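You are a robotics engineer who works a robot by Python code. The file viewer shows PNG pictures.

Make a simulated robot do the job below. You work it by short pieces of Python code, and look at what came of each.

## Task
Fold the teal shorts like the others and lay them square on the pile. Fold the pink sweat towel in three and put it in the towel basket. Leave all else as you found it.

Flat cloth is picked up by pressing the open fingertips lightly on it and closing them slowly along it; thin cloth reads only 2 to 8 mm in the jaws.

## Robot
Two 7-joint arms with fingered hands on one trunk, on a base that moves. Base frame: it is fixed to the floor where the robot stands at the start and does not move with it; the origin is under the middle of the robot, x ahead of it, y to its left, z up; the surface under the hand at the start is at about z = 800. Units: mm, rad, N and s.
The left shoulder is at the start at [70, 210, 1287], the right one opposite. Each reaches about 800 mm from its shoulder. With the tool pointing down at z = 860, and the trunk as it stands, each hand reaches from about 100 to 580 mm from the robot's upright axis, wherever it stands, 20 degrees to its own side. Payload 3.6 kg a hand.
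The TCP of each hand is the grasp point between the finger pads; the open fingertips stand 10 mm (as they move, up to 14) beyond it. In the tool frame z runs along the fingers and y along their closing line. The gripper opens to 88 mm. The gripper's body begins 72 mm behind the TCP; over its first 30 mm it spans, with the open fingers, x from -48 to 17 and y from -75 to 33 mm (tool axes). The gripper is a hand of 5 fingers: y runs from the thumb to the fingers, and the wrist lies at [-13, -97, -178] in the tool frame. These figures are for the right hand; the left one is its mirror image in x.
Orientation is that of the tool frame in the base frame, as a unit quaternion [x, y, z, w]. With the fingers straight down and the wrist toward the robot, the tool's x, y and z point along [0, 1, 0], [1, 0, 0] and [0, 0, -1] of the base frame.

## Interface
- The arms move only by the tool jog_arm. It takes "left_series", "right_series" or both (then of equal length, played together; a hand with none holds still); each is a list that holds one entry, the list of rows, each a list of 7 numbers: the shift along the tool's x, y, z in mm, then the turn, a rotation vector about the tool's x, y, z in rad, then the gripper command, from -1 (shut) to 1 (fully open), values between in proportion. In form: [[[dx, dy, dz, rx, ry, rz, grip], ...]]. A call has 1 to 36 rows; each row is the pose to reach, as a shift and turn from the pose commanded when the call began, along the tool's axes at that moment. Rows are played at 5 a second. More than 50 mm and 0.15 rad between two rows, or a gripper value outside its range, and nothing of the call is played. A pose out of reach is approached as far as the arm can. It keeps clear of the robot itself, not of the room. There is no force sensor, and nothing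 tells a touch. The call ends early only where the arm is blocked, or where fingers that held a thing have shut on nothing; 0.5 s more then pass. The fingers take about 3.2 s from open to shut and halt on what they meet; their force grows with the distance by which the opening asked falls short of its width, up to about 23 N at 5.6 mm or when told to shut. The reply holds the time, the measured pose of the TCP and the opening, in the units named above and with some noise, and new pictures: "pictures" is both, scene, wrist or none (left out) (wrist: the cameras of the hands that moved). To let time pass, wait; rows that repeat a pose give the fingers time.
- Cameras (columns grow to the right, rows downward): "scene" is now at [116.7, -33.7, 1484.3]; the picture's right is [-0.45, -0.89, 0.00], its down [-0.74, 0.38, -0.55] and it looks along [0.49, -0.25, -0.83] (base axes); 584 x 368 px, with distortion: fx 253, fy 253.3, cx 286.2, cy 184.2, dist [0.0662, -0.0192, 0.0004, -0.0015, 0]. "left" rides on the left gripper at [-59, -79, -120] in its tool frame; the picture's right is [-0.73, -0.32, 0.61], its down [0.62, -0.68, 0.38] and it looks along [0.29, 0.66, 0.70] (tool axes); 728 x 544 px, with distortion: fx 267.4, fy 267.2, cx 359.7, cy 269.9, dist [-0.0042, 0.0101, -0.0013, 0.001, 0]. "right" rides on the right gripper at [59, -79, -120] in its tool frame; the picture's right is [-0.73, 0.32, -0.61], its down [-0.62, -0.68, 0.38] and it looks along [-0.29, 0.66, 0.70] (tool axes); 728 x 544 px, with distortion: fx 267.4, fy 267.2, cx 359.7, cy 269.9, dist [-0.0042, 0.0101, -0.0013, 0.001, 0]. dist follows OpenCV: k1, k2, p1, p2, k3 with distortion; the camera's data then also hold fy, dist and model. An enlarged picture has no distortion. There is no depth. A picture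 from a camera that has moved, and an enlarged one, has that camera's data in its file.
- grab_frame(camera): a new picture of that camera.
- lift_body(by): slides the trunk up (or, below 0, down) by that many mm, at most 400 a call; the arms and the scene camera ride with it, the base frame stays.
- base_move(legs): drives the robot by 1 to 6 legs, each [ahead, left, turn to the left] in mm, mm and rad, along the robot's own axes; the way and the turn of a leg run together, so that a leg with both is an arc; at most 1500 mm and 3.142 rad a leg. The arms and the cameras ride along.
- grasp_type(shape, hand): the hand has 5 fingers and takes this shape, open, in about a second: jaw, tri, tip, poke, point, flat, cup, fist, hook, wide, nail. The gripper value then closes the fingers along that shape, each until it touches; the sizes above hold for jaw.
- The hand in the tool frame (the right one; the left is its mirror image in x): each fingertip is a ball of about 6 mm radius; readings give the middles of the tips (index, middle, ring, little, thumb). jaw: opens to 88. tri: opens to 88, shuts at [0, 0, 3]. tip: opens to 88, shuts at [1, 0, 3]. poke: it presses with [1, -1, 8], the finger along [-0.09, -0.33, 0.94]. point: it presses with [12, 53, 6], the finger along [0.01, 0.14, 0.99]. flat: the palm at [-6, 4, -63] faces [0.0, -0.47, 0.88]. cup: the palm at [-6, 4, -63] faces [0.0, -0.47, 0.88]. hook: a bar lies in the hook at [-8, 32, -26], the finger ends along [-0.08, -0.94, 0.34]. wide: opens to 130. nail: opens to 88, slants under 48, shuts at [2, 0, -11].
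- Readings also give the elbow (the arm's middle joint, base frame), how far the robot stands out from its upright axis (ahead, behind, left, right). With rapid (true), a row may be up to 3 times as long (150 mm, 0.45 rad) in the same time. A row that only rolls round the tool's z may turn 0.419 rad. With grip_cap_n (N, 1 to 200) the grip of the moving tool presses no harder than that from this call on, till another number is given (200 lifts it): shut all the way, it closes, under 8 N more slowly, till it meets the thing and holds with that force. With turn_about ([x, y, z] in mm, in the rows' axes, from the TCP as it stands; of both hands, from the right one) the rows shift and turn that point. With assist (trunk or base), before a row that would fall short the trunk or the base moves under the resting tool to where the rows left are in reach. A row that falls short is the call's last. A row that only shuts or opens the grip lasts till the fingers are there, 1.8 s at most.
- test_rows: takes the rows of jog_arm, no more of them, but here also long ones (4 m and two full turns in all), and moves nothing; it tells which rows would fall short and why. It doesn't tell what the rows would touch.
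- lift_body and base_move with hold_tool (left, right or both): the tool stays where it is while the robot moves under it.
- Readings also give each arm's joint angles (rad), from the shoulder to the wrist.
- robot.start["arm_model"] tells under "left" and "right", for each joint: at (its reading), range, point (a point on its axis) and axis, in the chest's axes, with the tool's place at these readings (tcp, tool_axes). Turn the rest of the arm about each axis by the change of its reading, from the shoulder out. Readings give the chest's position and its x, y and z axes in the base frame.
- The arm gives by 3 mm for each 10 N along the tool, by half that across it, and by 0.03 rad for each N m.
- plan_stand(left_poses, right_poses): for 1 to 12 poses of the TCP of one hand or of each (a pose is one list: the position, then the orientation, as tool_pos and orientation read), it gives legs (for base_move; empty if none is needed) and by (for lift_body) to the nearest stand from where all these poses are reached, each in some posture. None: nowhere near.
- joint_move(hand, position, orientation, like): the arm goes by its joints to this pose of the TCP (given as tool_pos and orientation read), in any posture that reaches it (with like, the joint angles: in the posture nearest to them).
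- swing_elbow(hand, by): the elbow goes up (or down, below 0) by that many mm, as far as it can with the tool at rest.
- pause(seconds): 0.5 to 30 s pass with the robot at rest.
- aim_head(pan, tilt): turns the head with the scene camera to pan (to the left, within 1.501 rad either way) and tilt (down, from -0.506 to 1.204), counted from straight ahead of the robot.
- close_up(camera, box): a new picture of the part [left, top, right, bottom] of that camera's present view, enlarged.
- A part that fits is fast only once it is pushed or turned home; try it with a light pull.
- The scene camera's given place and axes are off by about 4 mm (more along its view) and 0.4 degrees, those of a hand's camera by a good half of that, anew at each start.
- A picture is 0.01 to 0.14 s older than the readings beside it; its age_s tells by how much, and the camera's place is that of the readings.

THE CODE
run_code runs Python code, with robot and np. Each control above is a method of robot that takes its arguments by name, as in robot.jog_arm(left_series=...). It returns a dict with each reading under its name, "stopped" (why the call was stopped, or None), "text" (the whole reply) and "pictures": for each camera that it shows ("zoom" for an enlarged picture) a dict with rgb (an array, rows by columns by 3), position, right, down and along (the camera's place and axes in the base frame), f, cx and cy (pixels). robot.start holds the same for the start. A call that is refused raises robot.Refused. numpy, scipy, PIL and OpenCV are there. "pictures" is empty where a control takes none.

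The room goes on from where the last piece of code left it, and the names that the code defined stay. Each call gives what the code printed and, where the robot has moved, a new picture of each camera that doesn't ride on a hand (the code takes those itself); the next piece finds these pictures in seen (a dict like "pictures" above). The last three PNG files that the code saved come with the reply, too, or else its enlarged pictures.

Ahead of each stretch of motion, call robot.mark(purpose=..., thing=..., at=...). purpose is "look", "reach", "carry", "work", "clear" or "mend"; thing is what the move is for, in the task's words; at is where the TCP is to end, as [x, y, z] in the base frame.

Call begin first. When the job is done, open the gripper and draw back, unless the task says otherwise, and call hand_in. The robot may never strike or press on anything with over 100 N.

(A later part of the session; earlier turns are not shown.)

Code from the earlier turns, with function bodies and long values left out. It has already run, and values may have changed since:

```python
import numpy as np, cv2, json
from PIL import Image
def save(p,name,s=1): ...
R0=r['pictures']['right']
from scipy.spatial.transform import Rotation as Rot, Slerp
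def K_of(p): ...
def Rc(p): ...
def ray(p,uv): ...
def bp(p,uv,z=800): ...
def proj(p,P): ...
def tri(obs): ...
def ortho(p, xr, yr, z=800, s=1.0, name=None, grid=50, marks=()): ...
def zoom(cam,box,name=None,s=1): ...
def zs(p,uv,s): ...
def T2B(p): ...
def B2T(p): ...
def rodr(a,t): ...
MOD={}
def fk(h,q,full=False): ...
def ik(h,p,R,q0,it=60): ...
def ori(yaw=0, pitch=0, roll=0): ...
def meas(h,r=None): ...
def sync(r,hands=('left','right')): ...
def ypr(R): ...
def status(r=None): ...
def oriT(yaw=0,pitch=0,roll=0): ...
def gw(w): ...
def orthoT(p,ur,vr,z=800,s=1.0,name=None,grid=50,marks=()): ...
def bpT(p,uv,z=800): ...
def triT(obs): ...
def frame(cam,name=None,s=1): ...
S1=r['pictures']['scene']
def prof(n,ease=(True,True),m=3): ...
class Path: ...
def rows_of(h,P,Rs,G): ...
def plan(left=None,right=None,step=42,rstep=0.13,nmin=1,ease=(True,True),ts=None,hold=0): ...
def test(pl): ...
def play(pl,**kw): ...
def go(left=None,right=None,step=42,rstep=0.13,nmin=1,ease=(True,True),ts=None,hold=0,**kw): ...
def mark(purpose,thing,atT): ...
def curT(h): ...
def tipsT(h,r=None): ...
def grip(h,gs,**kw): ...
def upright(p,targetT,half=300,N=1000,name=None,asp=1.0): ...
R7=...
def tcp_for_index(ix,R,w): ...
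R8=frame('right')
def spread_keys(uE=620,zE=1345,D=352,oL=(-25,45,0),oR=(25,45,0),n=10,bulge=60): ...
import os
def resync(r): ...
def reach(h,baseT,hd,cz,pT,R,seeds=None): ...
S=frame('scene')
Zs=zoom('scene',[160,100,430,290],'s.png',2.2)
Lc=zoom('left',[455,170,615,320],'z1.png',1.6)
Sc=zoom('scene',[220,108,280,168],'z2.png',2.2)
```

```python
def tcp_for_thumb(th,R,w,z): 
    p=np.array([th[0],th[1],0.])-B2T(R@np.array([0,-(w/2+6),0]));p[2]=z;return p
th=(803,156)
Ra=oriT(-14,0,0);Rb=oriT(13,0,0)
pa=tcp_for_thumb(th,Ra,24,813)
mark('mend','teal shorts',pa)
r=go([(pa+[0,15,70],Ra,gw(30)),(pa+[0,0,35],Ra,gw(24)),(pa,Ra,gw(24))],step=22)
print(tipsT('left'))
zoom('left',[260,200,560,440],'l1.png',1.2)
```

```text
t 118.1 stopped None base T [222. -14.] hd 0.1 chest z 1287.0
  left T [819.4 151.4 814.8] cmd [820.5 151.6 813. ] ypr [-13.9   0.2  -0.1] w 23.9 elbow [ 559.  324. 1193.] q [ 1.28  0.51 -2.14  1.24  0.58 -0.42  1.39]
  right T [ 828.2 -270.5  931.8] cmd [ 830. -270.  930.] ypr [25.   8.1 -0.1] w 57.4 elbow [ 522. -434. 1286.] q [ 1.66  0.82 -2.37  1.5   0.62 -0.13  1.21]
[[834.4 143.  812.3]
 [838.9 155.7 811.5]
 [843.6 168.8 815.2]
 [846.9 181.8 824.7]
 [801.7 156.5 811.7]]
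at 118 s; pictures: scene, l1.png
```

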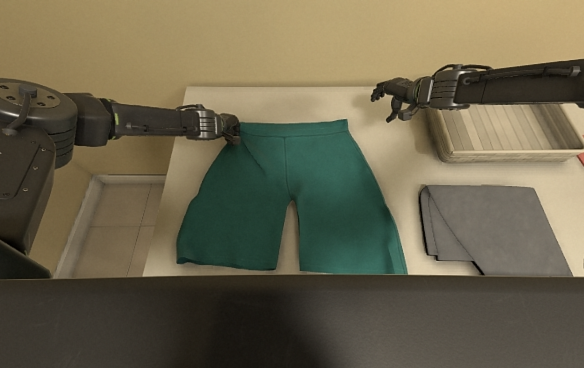

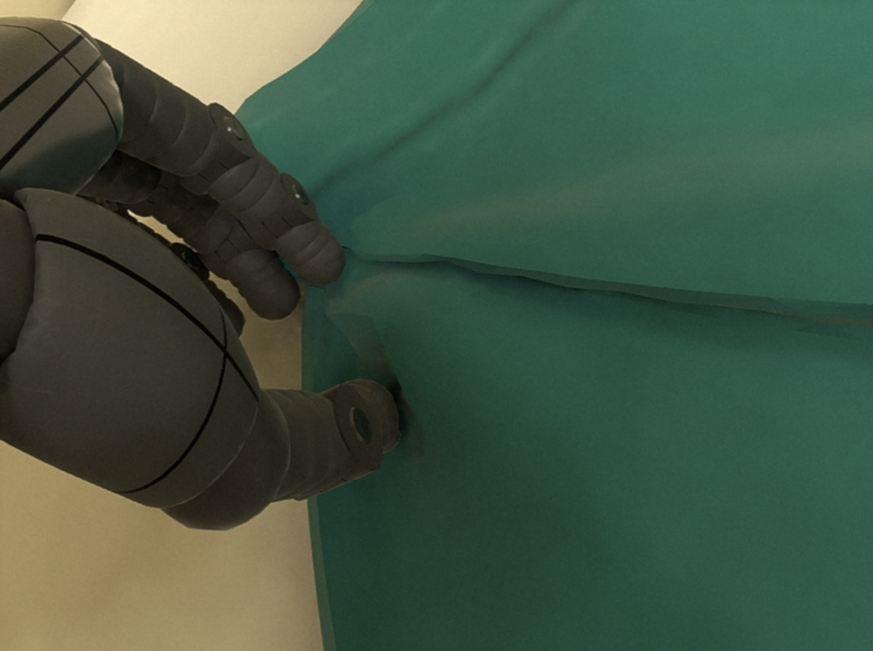

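```python
keys=[(tcp_for_thumb(th,Ra,24,810),Ra,gw(24))]
for s in (0.33,0.66,1):
    R=oriT(-14+24*s);w=24+56*s;keys.append((tcp_for_thumb(th,R,w,810-0.8*s),R,gw(w)))
r=go(keys,ts=[2,6,10,14],nmin=14,ease=(False,False))
print(tipsT('left'))
zoom('left',[260,160,600,460],'l1.png',1.2)
zoom('scene',[205,100,295,180],'z2.png',2);
```

```text
t 121.5 stopped None base T [222. -14.] hd 0.1 chest z 1286.2
  left T [847.1 164.  811.2] cmd [848.3 164.  809.2] ypr [10.   0.2  0.1] w 78.3 elbow [ 564.  296. 1175.] q [ 1.23  0.41 -2.05  1.1   0.64 -0.68  1.61]
  right T [ 828.3 -270.5  931.9] cmd [ 830. -270.  930.] ypr [25.   8.1 -0.1] w 57.4 elbow [ 521. -434. 1286.] q [ 1.66  0.82 -2.37  1.5   0.62 -0.14  1.21]
[[892.4 166.3 808.5]
 [891.  180.4 807.2]
 [888.5 194.9 810.7]
 [885.1 207.2 826.5]
 [800.9 155.9 809.4]]
at 122 s; pictures: scene, l1.png, z2.png
```

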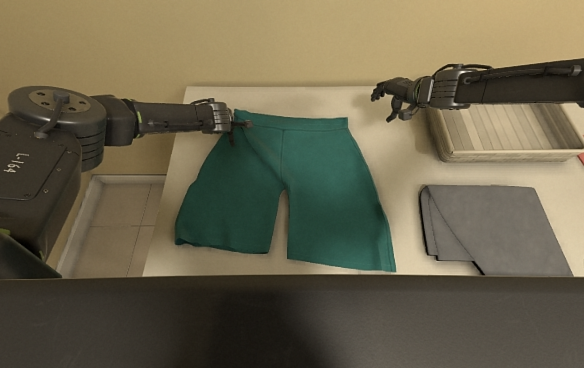

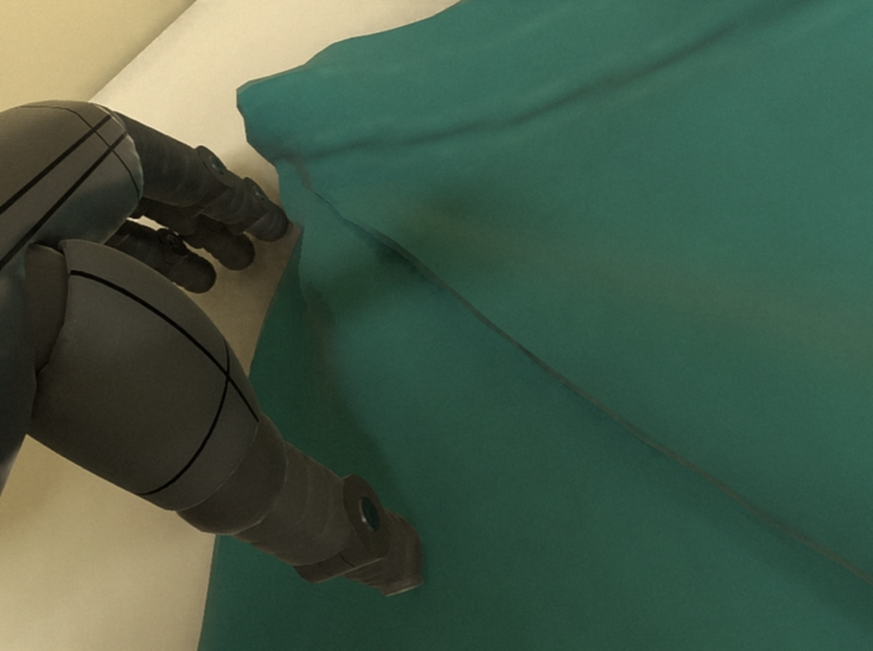

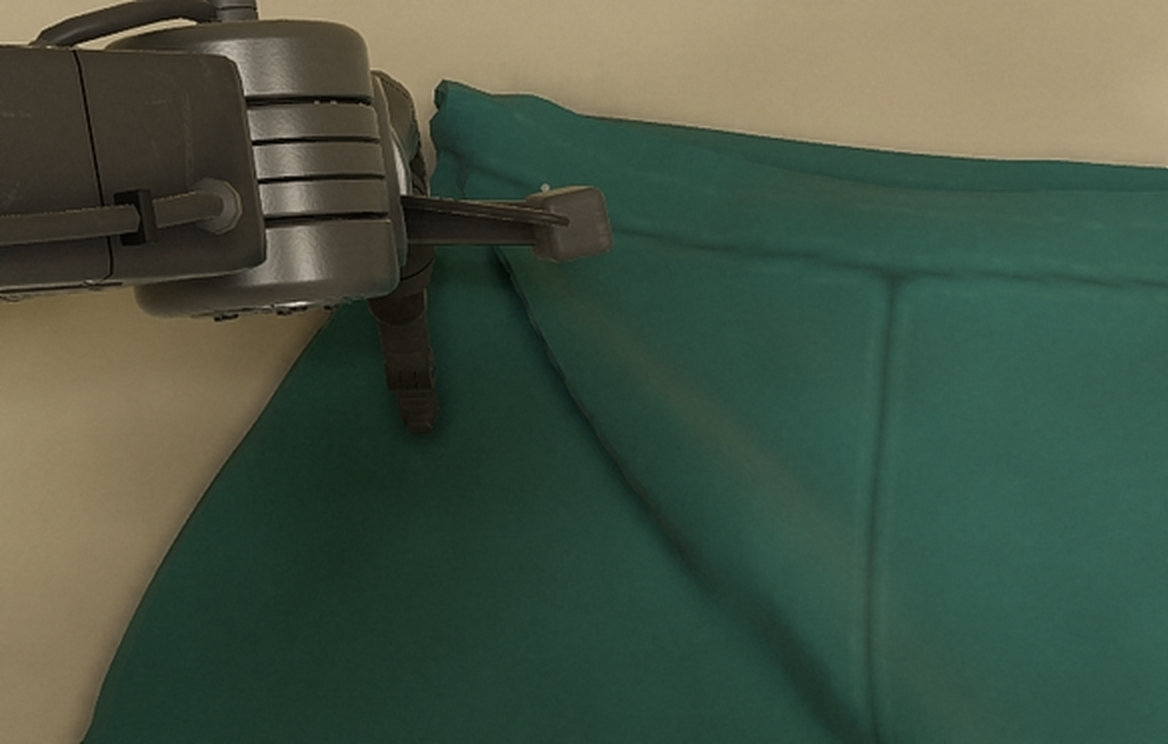

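```python
mark('clear','teal shorts',(760,260,920))
r=go([((848,166,835),None,None),((820,215,885),oriT(0,4,0),gw(66)),((770,265,920),oriT(-10,6,0),gw(56))],step=28)
S=frame('scene');Zs=zoom('scene',[160,95,430,285]);orthoT(Zs,(380,1000),(-400,350),z=804,s=1.5,name='o.png');
Lw=frame('left');uv=proj(Lw,T2B((915,160,820)))[0];Lc=zoom('left',[uv[0]-70,uv[1]-50,uv[0]+90,uv[1]+80],'z1.png',1.4)
Sc=zoom('scene',[218,98,278,158],'z2.png',2)
```

```text
t 124.3 stopped None base T [222. -14.] hd 0.1 chest z 1286.4
  left T [767.9 264.9 921.4] cmd [770. 265. 920.] ypr [-10.    6.1   0. ] w 57.4 elbow [ 468.  449. 1258.] q [ 1.49  1.04 -2.13  1.78  0.43 -0.52  1.37]
  right T [ 828.3 -269.8  931.8] cmd [ 830. -270.  930.] ypr [25.   8.1 -0.1] w 57.4 elbow [ 522. -434. 1286.] q [ 1.66  0.81 -2.37  1.5   0.62 -0.13  1.21]
at 124 s; pictures: scene, o.png, z1.png, z2.png
```

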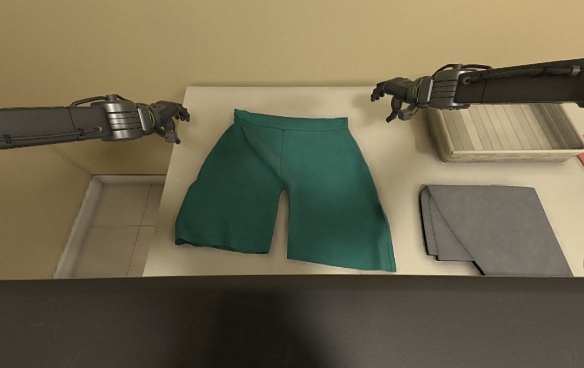

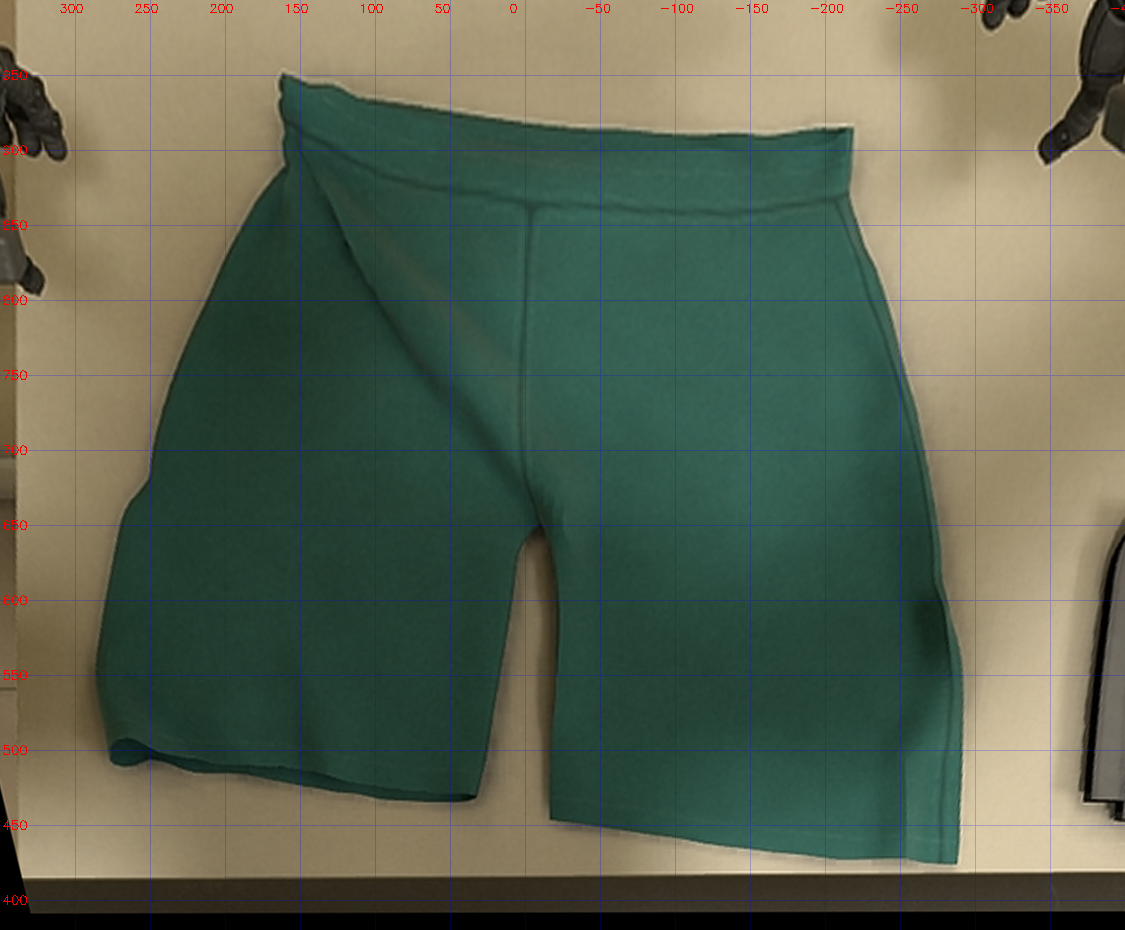

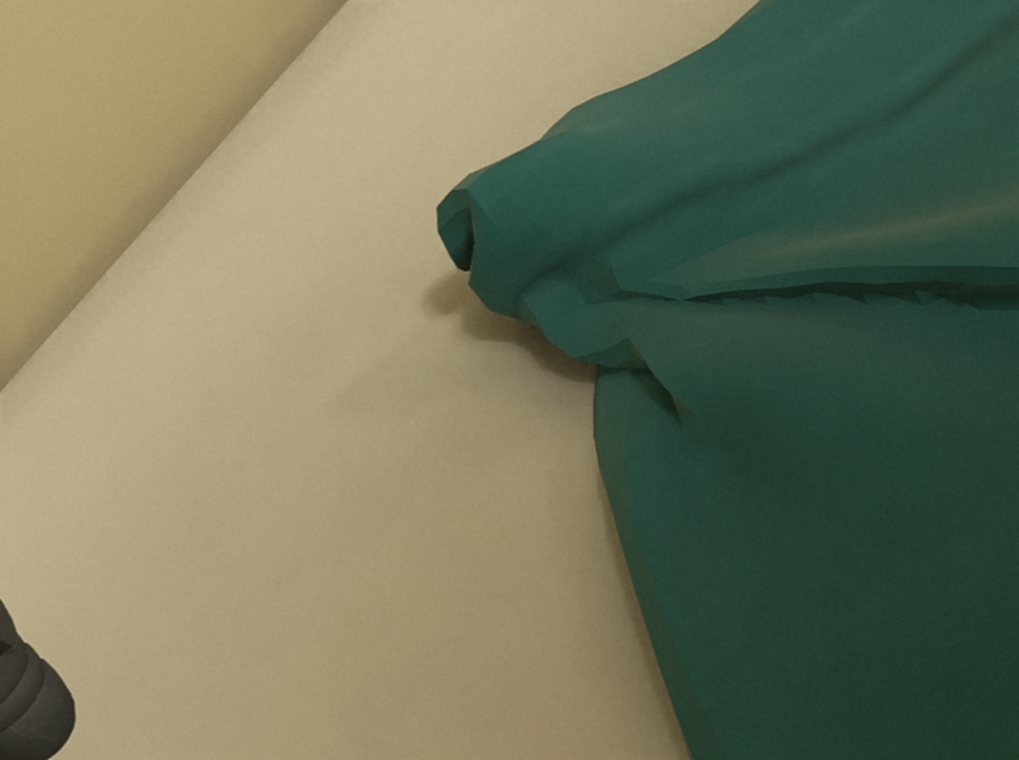

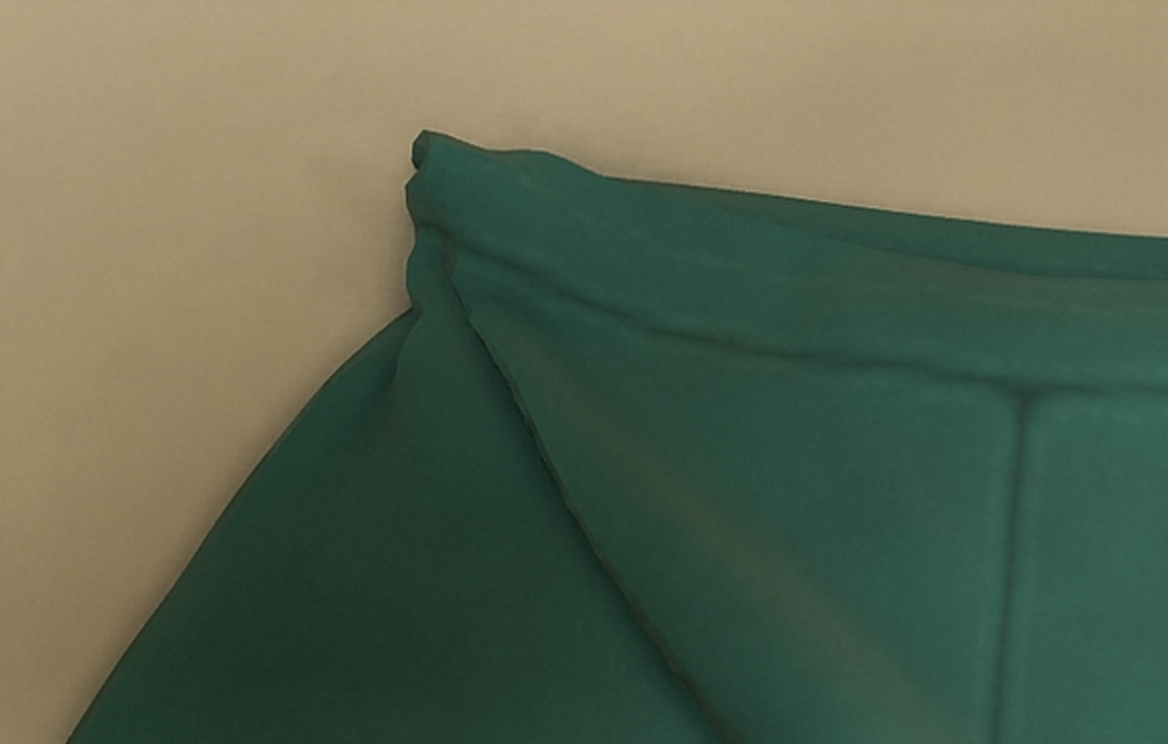

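```python
print('tip',triT([zs(Lc,(437,210),1.4),zs(Sc,(422,131),2)]))
print('lip',triT([zs(Lc,(470,283),1.4),zs(Sc,(405,188),2)]))
print('hump',triT([zs(Lc,(580,104),1.4),zs(Sc,(545,151),2)]))
print('dip',triT([zs(Lc,(715,42),1.4),zs(Sc,(602,176),2)]))
print('band end',triT([zs(Lc,(523,300),1.4),zs(Sc,(418,225),2)]))
print('cross',triT([zs(Lc,(597,366),1.4),zs(Sc,(414,308),2)]))
Lc2=zoom('left',[uv[0]-45,uv[1]-35,uv[0]+45,uv[1]+45],'z1.png',1.5)
orthoT(Lc,(820,970),(70,220),z=812,s=5,grid=20,name='o.png');
```

```text
tip (array([919.1, 152.3, 836.6]), [1.5, 1.5])
lip (array([909.7, 158. , 825.6]), [1.4, 1.4])
hump (array([915.6, 120.5, 832. ]), [2.1, 2.1])
dip (array([899.1, 103.3, 836.4]), [5.3, 5.3])
band end (array([900.7, 154.6, 821. ]), [1.7, 1.7])
cross (array([881.7, 155.9, 812.3]), [0.8, 0.8])
at 124 s; pictures: z1.png, o.png
```

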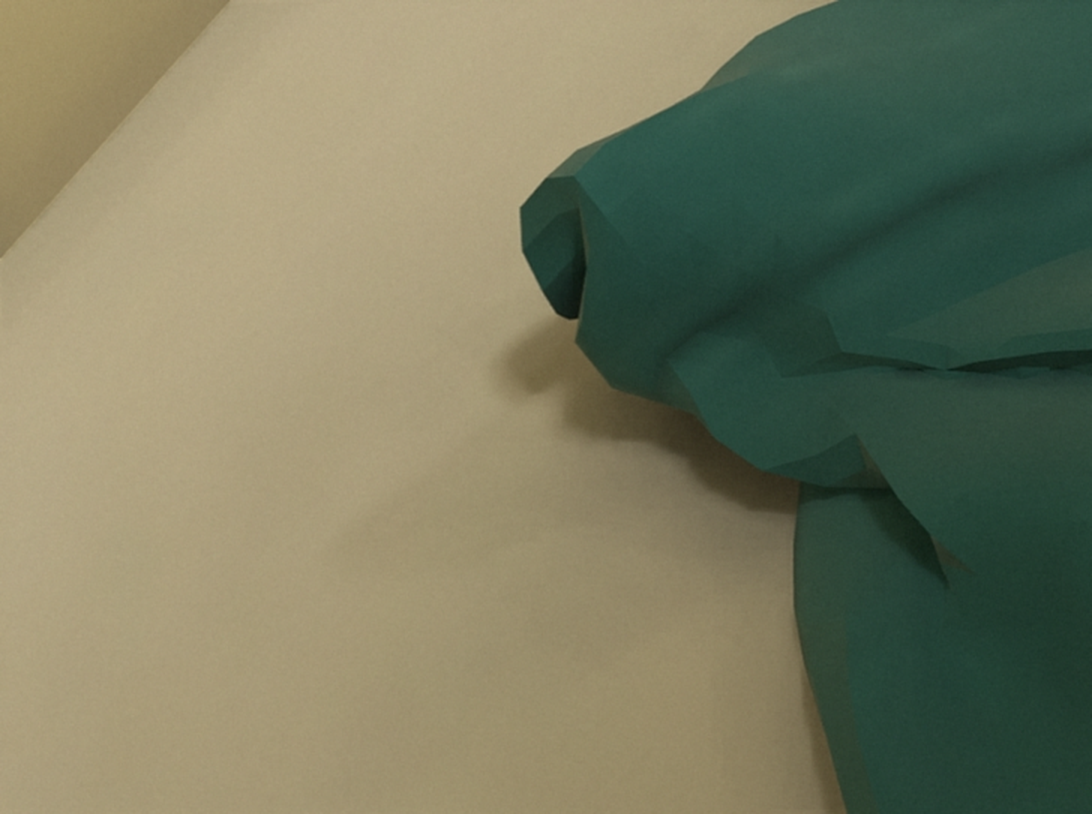

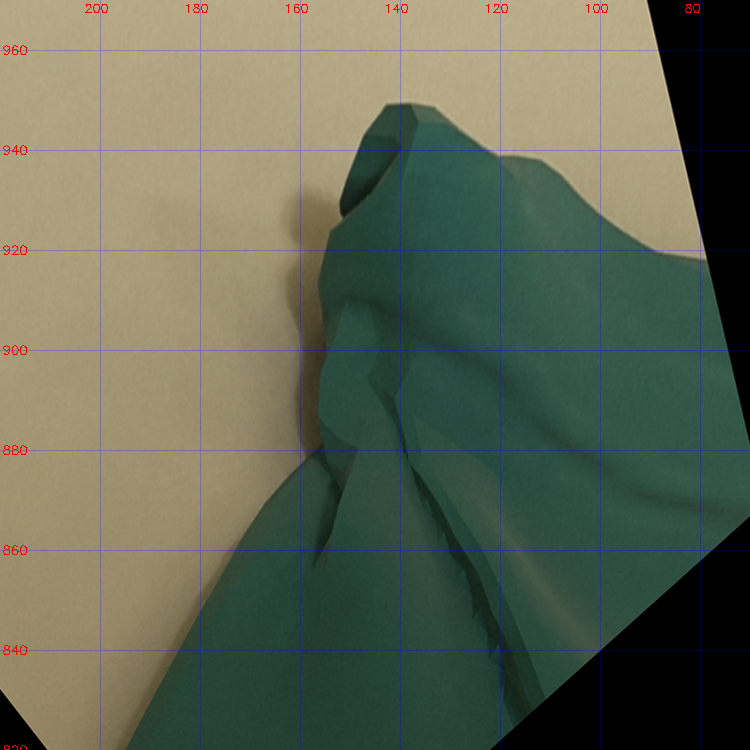

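```python
def tcp_for_tip(xy,R,off,z):
    p=np.array([xy[0],xy[1],0.])-B2T(R@np.array(off,float));p[2]=z;return p
Rs=oriT(-42,-1.5,0);ixy=(908,116)
p1=tcp_for_tip(ixy,Rs,[-5,50/2+6,3],807);p2=tcp_for_tip(ixy,Rs,[-5,86/2+6,3],806)
print(p1,p2)
pl=plan([(p1+[0,5,70],Rs,gw(50)),(p1,Rs,gw(50))],step=25);t=test(pl)
for cz in (1287,1230,1190):
    print(cz,[ (round(x[1]),round(x[0][3],2)) for x in (reach('left',(222,-14),0,cz,p1,Rs),reach('right',(255,-50),45,cz,(925,170,815),oriT(90,10)),reach('right',(255,-470),45,cz,(895,-200,812),oriT(90,0)))])
```

```text
[888.37441761 140.39911741 807.        ] [875.00239458 152.43934102 806.        ]
17 rows: left hand would fall short: row 16, 17 (row 16: the arm is stretched; short by 10.0 mm and 0.0 rad; the last pose is in reach with the trunk moved by -150.0 mm; with assist the robot looks for a place from which the rows are in reach)
left fingertips at the last pose, as now bent (base frame): [[912.0, -83.0, 805.0], [924.0, -74.0, 806.0], [936.0, -67.0, 808.0], [947.0, -61.0, 819.0], [877.0, -25.0, 807.0]]
1287 [(15, np.float64(0.42)), (10, np.float64(0.35)), (7, np.float64(0.32))]
1230 [(0, np.float64(0.6)), (0, np.float64(0.69)), (0, np.float64(0.7))]
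1190 [(0, np.float64(0.8)), (0, np.float64(0.88)), (0, np.float64(0.87))]
at 124 s; pictures: scene
```

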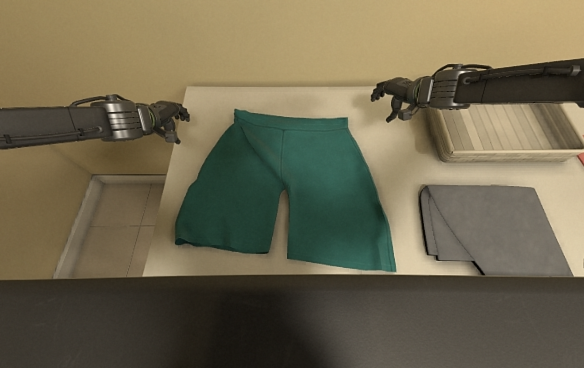

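```python
mark('mend','teal shorts',p1)
r=robot.lift_body(by=-65,hold_tool='both');resync(r)
pl=plan([(p1+[0,5,62],Rs,gw(50)),(p1+[0,0,25],Rs,gw(50)),(p1,Rs,gw(50))],step=25);t=test(pl)
if 'every row' in t['text']:
    r=play(pl);status(r);print(tipsT('left'));zoom('left',[260,160,600,460],'l1.png',1.2)
```

```text
t 126.0 stopped None base T [222. -14.] hd 0.1 chest z 1224.3
  left T [768.  265.5 922. ] cmd [768.  265.5 922. ] ypr [-9.9  6.1  0. ] w 57.0 elbow [ 456.  459. 1233.] q [ 1.74  1.1  -2.23  1.9   0.65 -0.57  1.22]
  right T [ 828.3 -269.7  932.3] cmd [ 828.3 -269.7  932.3] ypr [25.   8.1 -0.1] w 57.8 elbow [ 516. -433. 1279.] q [ 1.92  0.8  -2.55  1.61  0.92 -0.13  1.04]
17 rows: every row is in reach
left fingertips at the last pose, as now bent (base frame): [[914.0, -84.0, 803.0], [925.0, -76.0, 803.0], [937.0, -68.0, 805.0], [948.0, -62.0, 816.0], [878.0, -26.0, 805.0]]
t 129.7 stopped None base T [222. -14.] hd 0.1 chest z 1222.9
  left T [889.6 138.7 811.9] cmd [888.4 140.4 807. ] ypr [-42.2  -0.8   0. ] w 50.2 elbow [ 570.  281. 1115.] q [ 1.21  0.37 -1.72  0.72  1.96 -0.57 -0.64]
  right T [ 827.1 -270.9  932.3] cmd [ 828.3 -269.7  932.3] ypr [25.   8.3 -0.1] w 57.8 elbow [ 516. -433. 1279.] q [ 1.93  0.8  -2.56  1.61  0.92 -0.13  1.04]
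[[908.6 114.2 809.1]
 [917.2 125.2 808. ]
 [928.1 134.7 810.6]
 [938.8 142.6 821.7]
 [865.7 160.7 808.9]]
at 130 s; pictures: scene, l1.png
```

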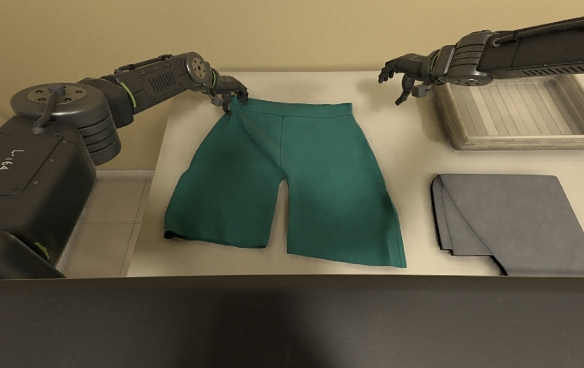

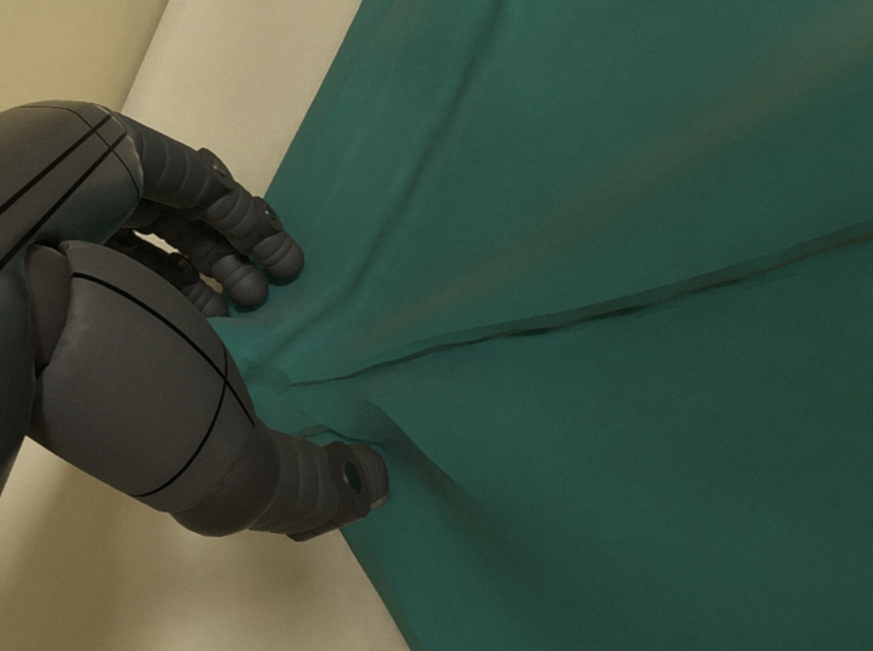

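```python
r=go([(p2,Rs,gw(86))],nmin=9,ease=(False,False));print(tipsT('left'))
zoom('left',[260,160,600,500],'l1.png',1.2);zoom('scene',[200,80,280,150],'z2.png',2);
```

```text
t 132.1 stopped None base T [222. -14.] hd 0.1 chest z 1222.8
  left T [877.2 150.4 810.6] cmd [875.  152.4 806. ] ypr [-42.1  -0.3   0.2] w 85.9 elbow [ 565.  305. 1123.] q [ 1.24  0.46 -1.8   0.86  1.96 -0.5  -0.58]
  right T [ 827.6 -270.7  931.9] cmd [ 828.3 -269.7  932.3] ypr [25.   8.1 -0.1] w 57.8 elbow [ 516. -432. 1279.] q [ 1.93  0.8  -2.56  1.61  0.92 -0.13  1.04]
[[911.4 113.4 807.9]
 [923.8 121.2 808. ]
 [928.4 135.8 810.7]
 [935.2 146.6 825.7]
 [841.2 182.8 809. ]]
at 133 s; pictures: scene, l1.png, z2.png
```

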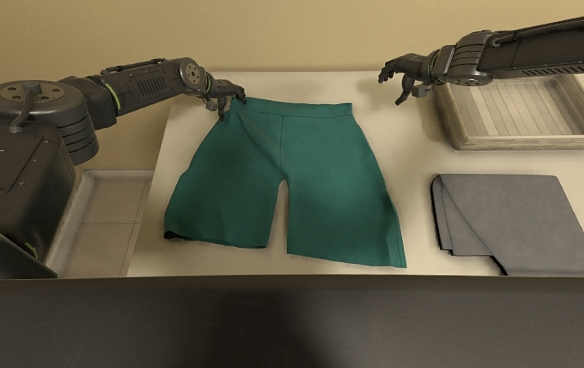

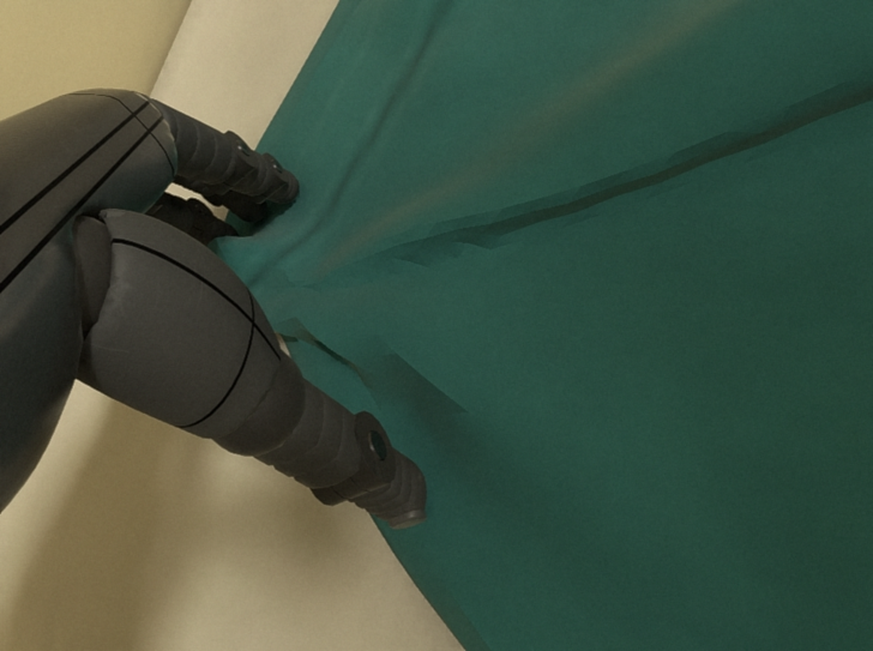

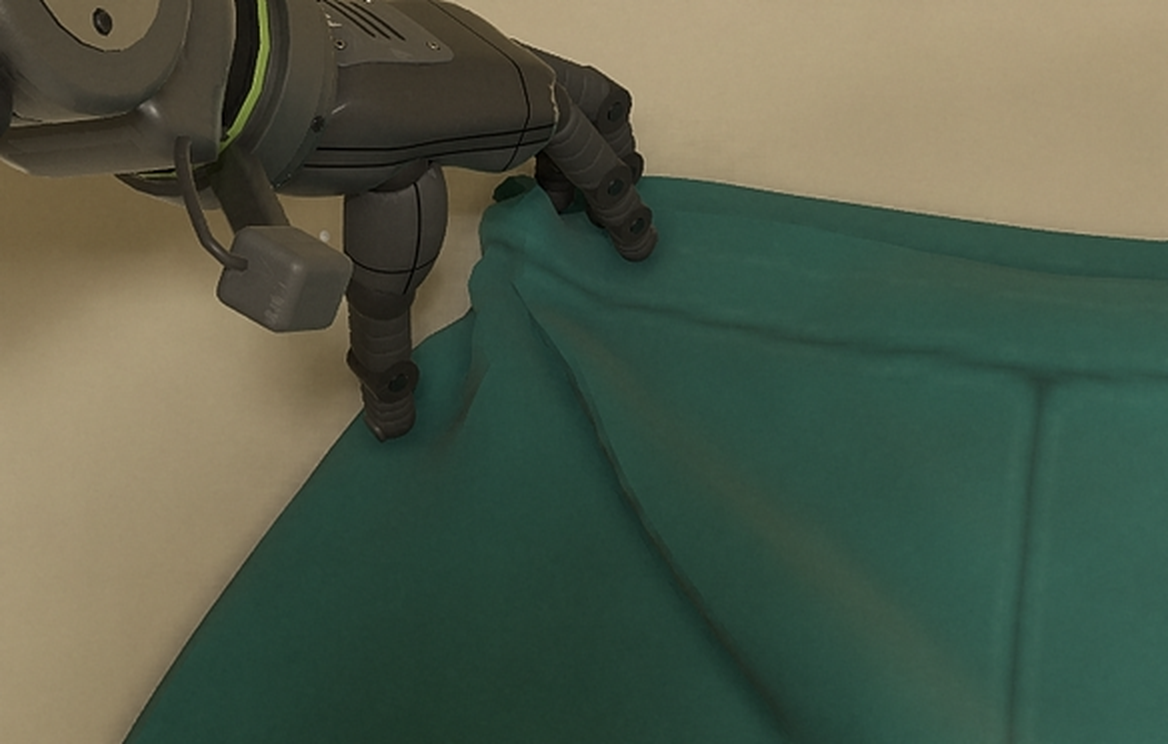

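```python
mark('work','teal shorts',(520,232,809))
Rh=oriT(-15,0,0)
pl=plan([((876,153,838),Rs,gw(84)),((820,200,885),oriT(-32),gw(66)),((620,232,880),Rh,gw(30)),((528,232,845),Rh,gw(16)),((524,232,830),Rh,gw(14))],step=32);t=test(pl)
if 'every row' in t['text']:
    r=play(pl);status(r);print(tipsT('left'));frame('left','l.png',1.4)
    S=frame('scene');orthoT(S,(380,1000),(-400,350),z=804,s=1.5,name='o.png');
```

```text
20 rows: every row is in reach
left fingertips at the last pose, as now bent (base frame): [[601.0, 88.0, 827.0], [611.0, 100.0, 828.0], [610.0, 115.0, 830.0], [613.0, 127.0, 842.0], [524.0, 134.0, 827.0]]
t 137.8 stopped None base T [222. -14.] hd 0.1 chest z 1221.7
  left T [524.6 231.7 829.8] cmd [524. 232. 830.] ypr [-15.2   0.1   0.2] w 12.9 elbow [ 353.  494. 1176.] q [ 1.12  1.41 -2.15  2.43 -0.13 -0.84  1.52]
  right T [ 828.3 -269.7  931.8] cmd [ 828.3 -269.7  932.3] ypr [25.   8.1 -0.1] w 57.8 elbow [ 517. -432. 1279.] q [ 1.93  0.79 -2.57  1.61  0.92 -0.12  1.04]
[[536.6 223.6 828.1]
 [539.3 237.1 825.1]
 [543.8 251.1 830. ]
 [548.8 263.  839.4]
 [511.  235.2 826.9]]
at 138 s; pictures: scene, l.png, o.png
```

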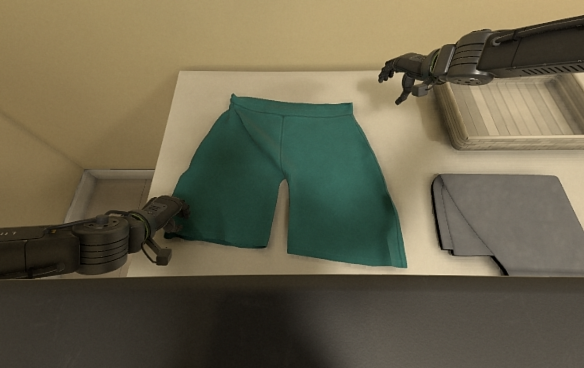

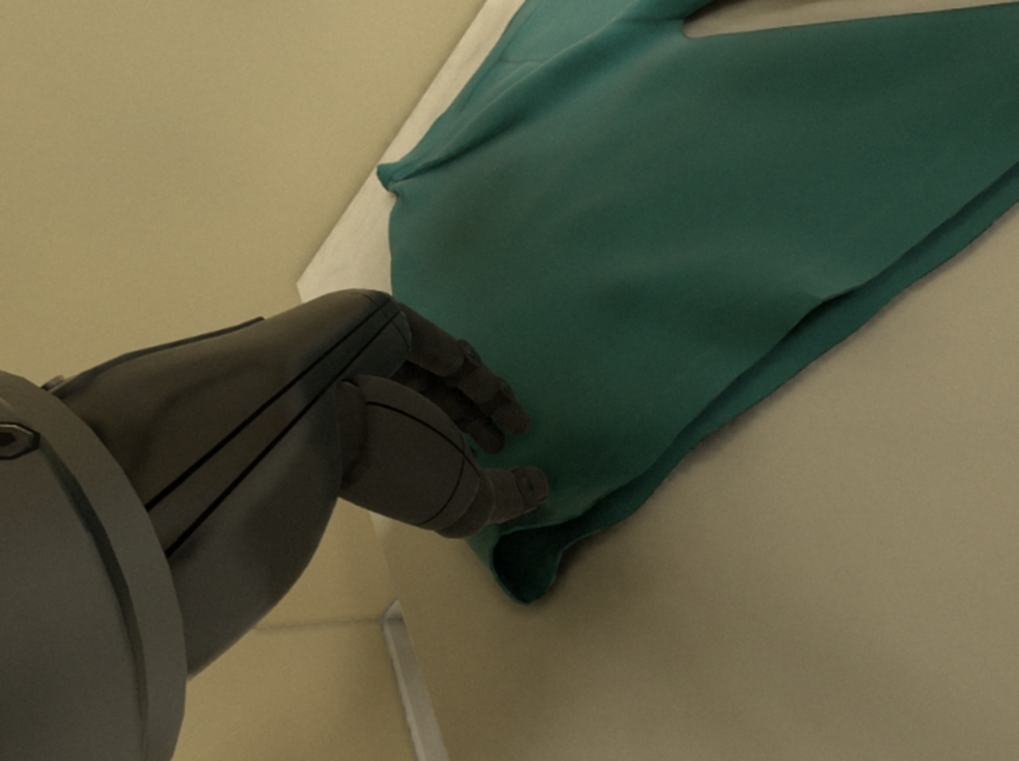

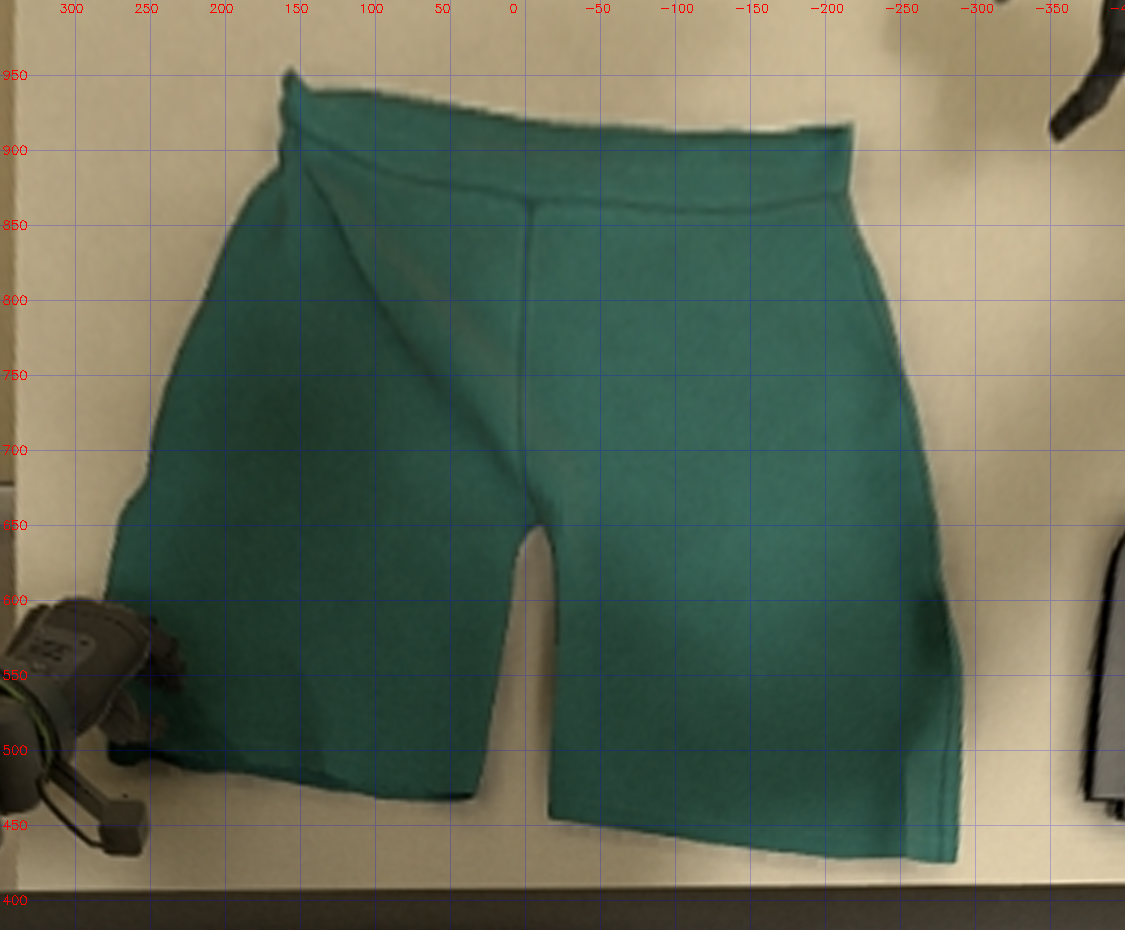

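```python
pl=plan([((524,233,809.5),oriT(-18),None),((503,235,809.5),oriT(-24),None),((482,237,809.5),oriT(-30),None)],step=9);t=test(pl)
if 'every row' in t['text']:
    r=play(pl);status(r);print(tipsT('left'));frame('left','l.png',1.4)
    S=frame('scene');orthoT(S,(380,1000),(-400,350),z=804,s=1.5,name='o.png');
```

```text
12 rows: every row is in reach
left fingertips at the last pose, as now bent (base frame): [[528.0, 116.0, 806.0], [537.0, 126.0, 805.0], [547.0, 137.0, 809.0], [557.0, 145.0, 819.0], [511.0, 138.0, 806.0]]
t 140.7 stopped None base T [222. -14.] hd 0.1 chest z 1221.8
  left T [483.4 235.3 811.3] cmd [482.  237.  809.5] ypr [-30.2   0.3   0. ] w 16.0 elbow [ 326.  500. 1184.] q [ 1.04  1.5  -2.2   2.38 -0.31 -0.59  1.39]
  right T [ 828.3 -270.2  931.7] cmd [ 828.3 -269.7  932.3] ypr [25.   8.1 -0.1] w 57.8 elbow [ 517. -432. 1279.] q [ 1.93  0.79 -2.57  1.61  0.92 -0.12  1.04]
[[492.  225.3 808.3]
 [499.3 236.9 808.6]
 [506.9 249.1 811.5]
 [514.9 259.3 820.8]
 [471.  241.9 808.8]]
at 141 s; pictures: scene, l.png, o.png
```

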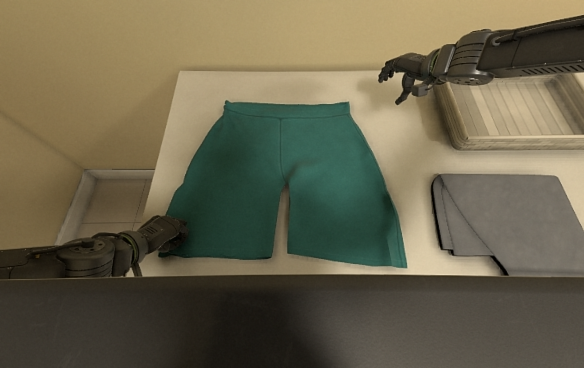

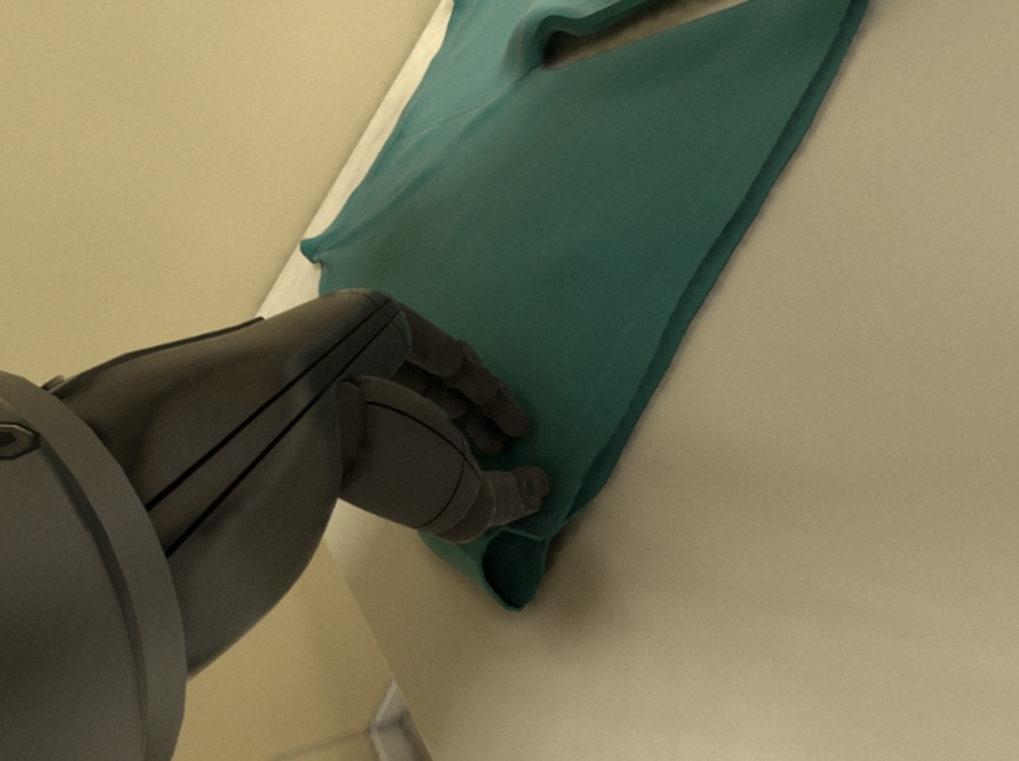

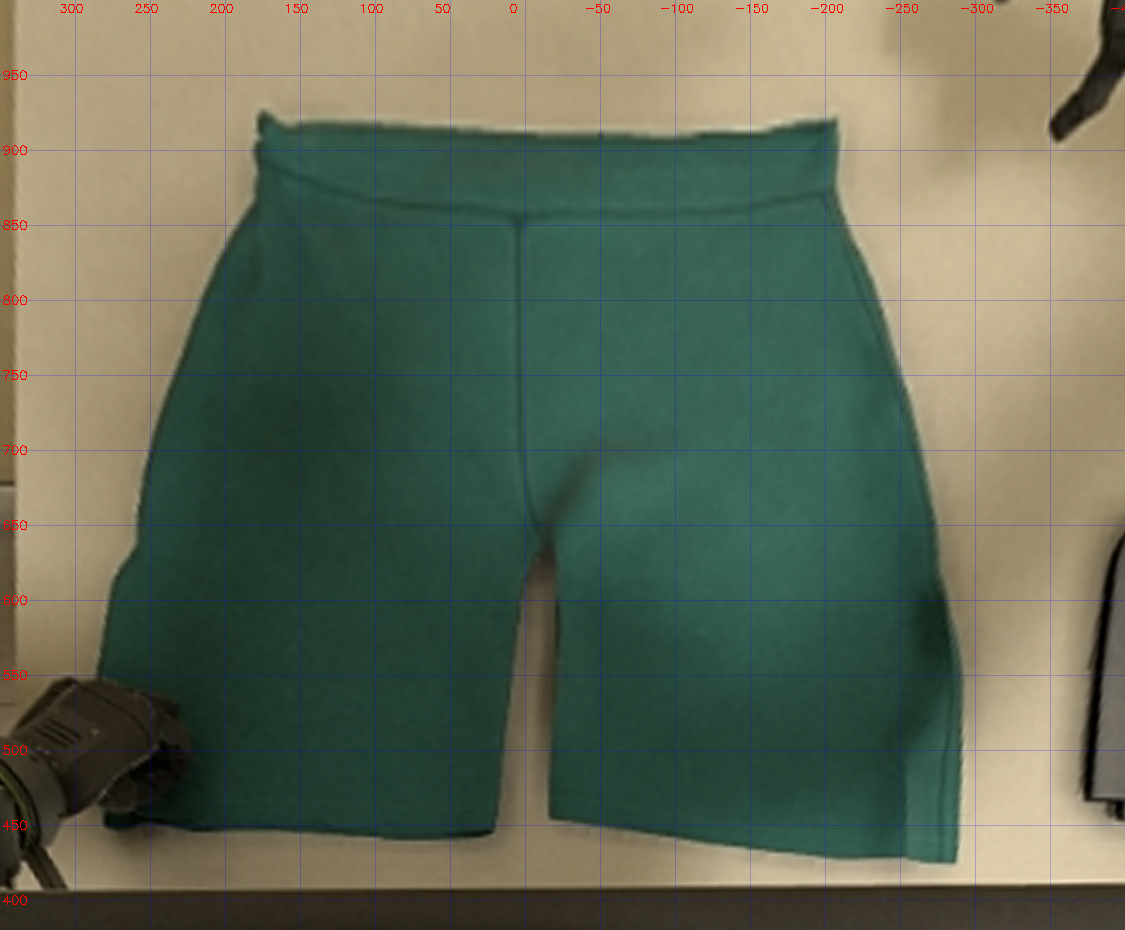

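```python
def rel(p,baseT,hd):
    q=dict(p);Rb=Rot.from_euler('z',hd,degrees=True).as_matrix()
    q['position']=(B2T(p['position'])-np.array([baseT[0],baseT[1],0]))@Rb
    for k in ('right','down','along'): q[k]=B2T(p[k])@Rb
    return q
views=[rel(S1,(120,4),-0.3),rel(R0,(1,-5),12.36),rel(R7,(120,4),-0.3),rel(R8,(120,4),-0.3)]
rows=[]
for z in (150,250):
    row=[]
    for v in views:
        ortho(v,(-400,400),(-400,400),z=z,s=0.45,grid=100,name='tmp.png');row.append(np.array(Image.open('tmp.png')))
    rows.append(np.hstack(row))
os.remove('tmp.png');Image.fromarray(np.vstack(rows)).save('b.png')
```

```text
at 141 s; pictures: b.png
```

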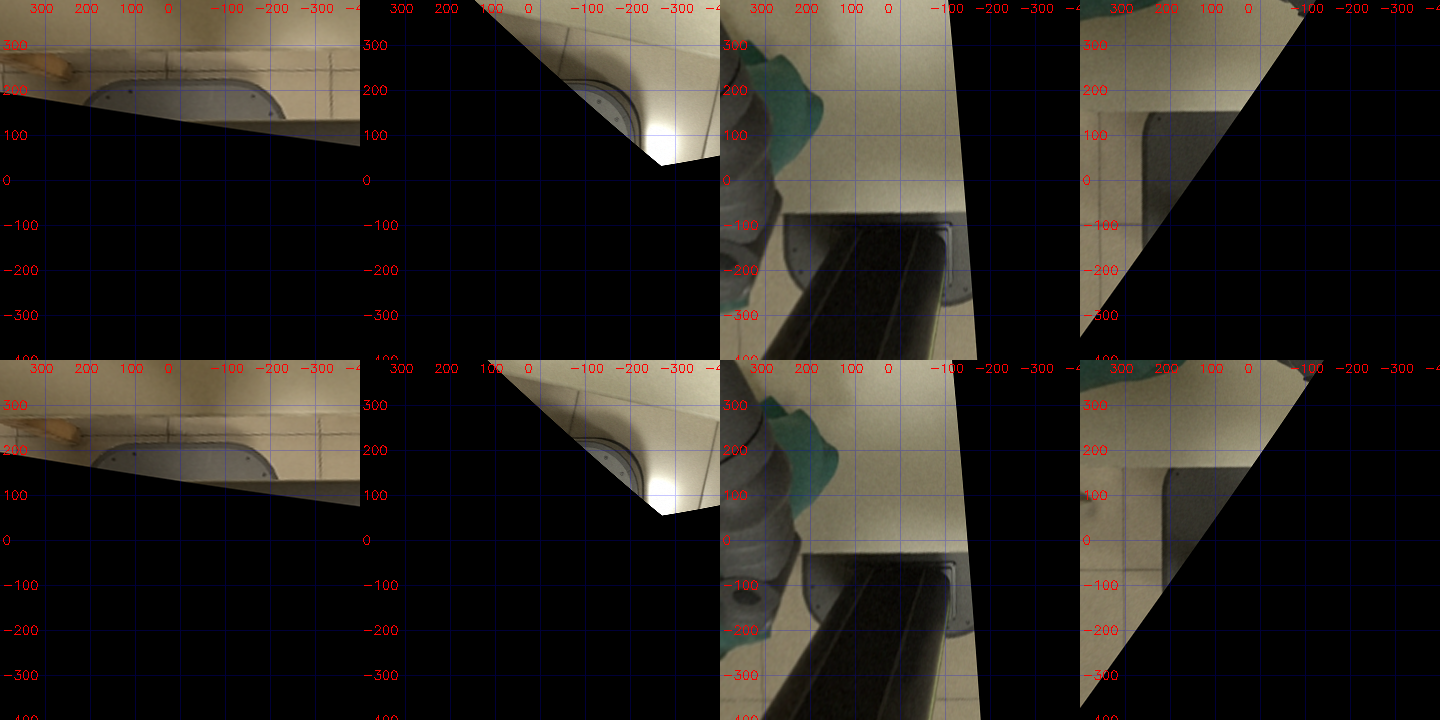

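```python
def margin(h,q): 
    m=MOD[h]['rng'];return float(np.min(np.minimum(q-m[:,0],m[:,1]-q)))
def show(h,b,hd,cz,p,R):
    q,ep,er=reach(h,b,hd,cz,p,R);P,Q,pts,ax=fk(h,q,True)
    return f"{h[0]} e{ep:.0f}/{er:.2f} q{q.round(1)} wr{pts[5].round()} "
for hd,b0,b1 in [(45,(255,-480),(255,-90)),(35,(260,-400),(260,-30)),(55,(245,-520),(245,-130))]:
    print(hd)
    print(' start',show('right',b0,hd,1222,(893,-200,811),oriT(85)));print('      ',show('left',b0,hd,1222,(446,-275,811),oriT(50)))
    print(' end  ',show('right',b1,hd,1222,(893,172,825),oriT(90)));print('      ',show('left',b1,hd,1222,(455,262,825),oriT(80)))
```

```text
45
 start r e0/0.00 q[ 1.5  0.4 -2.5  0.8  0.1  0.5  1.8] wr[ 580. -328. -233.] 
       l e0/0.00 q[-0.4  0.  -0.8  2.2 -0.7 -1.4  0.7] wr[ 179.   11. -233.] 
 end   r e0/0.00 q[ 1.5  0.5 -2.5  0.9  0.1  0.5  1.7] wr[ 574. -346. -219.] 
       l e0/0.00 q[ 1.6  0.2 -2.5  2.1  0.8 -1.4  2.8] wr[ 301.   59. -219.] 
35
 start r e0/0.00 q[ 1.5  0.4 -2.5  0.9  0.1  0.5  1.7] wr[ 578. -285. -233.] 
       l e0/0.00 q[-0.6 -0.  -0.9  2.2 -1.  -1.4  1. ] wr[ 124.  -20. -233.] 
 end   r e0/0.00 q[ 1.5  0.4 -2.5  0.9  0.1  0.5  1.6] wr[ 586. -287. -219.] 
       l e0/0.00 q[-0.5 -0.3 -0.4  2.2 -1.  -1.4  0.8] wr[ 247.   65. -219.] 
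55
 start r e0/0.00 q[ 1.4  0.6 -2.5  0.8  0.1  0.5  1.8] wr[ 553. -410. -233.] 
       l e0/0.00 q[-0.3 -0.  -0.8  2.1 -0.6 -1.4  0.6] wr[ 218.   -6. -233.] 
 end   r e0/0.00 q[ 1.5  0.7 -2.5  0.9  0.1  0.5  1.7] wr[ 543. -426. -219.] 
       l e0/0.00 q[ 1.5  0.2 -2.3  1.9  0.8 -1.4  2.5] wr[ 345.   21. -219.]
at 141 s; pictures: none, as the robot has not moved
```

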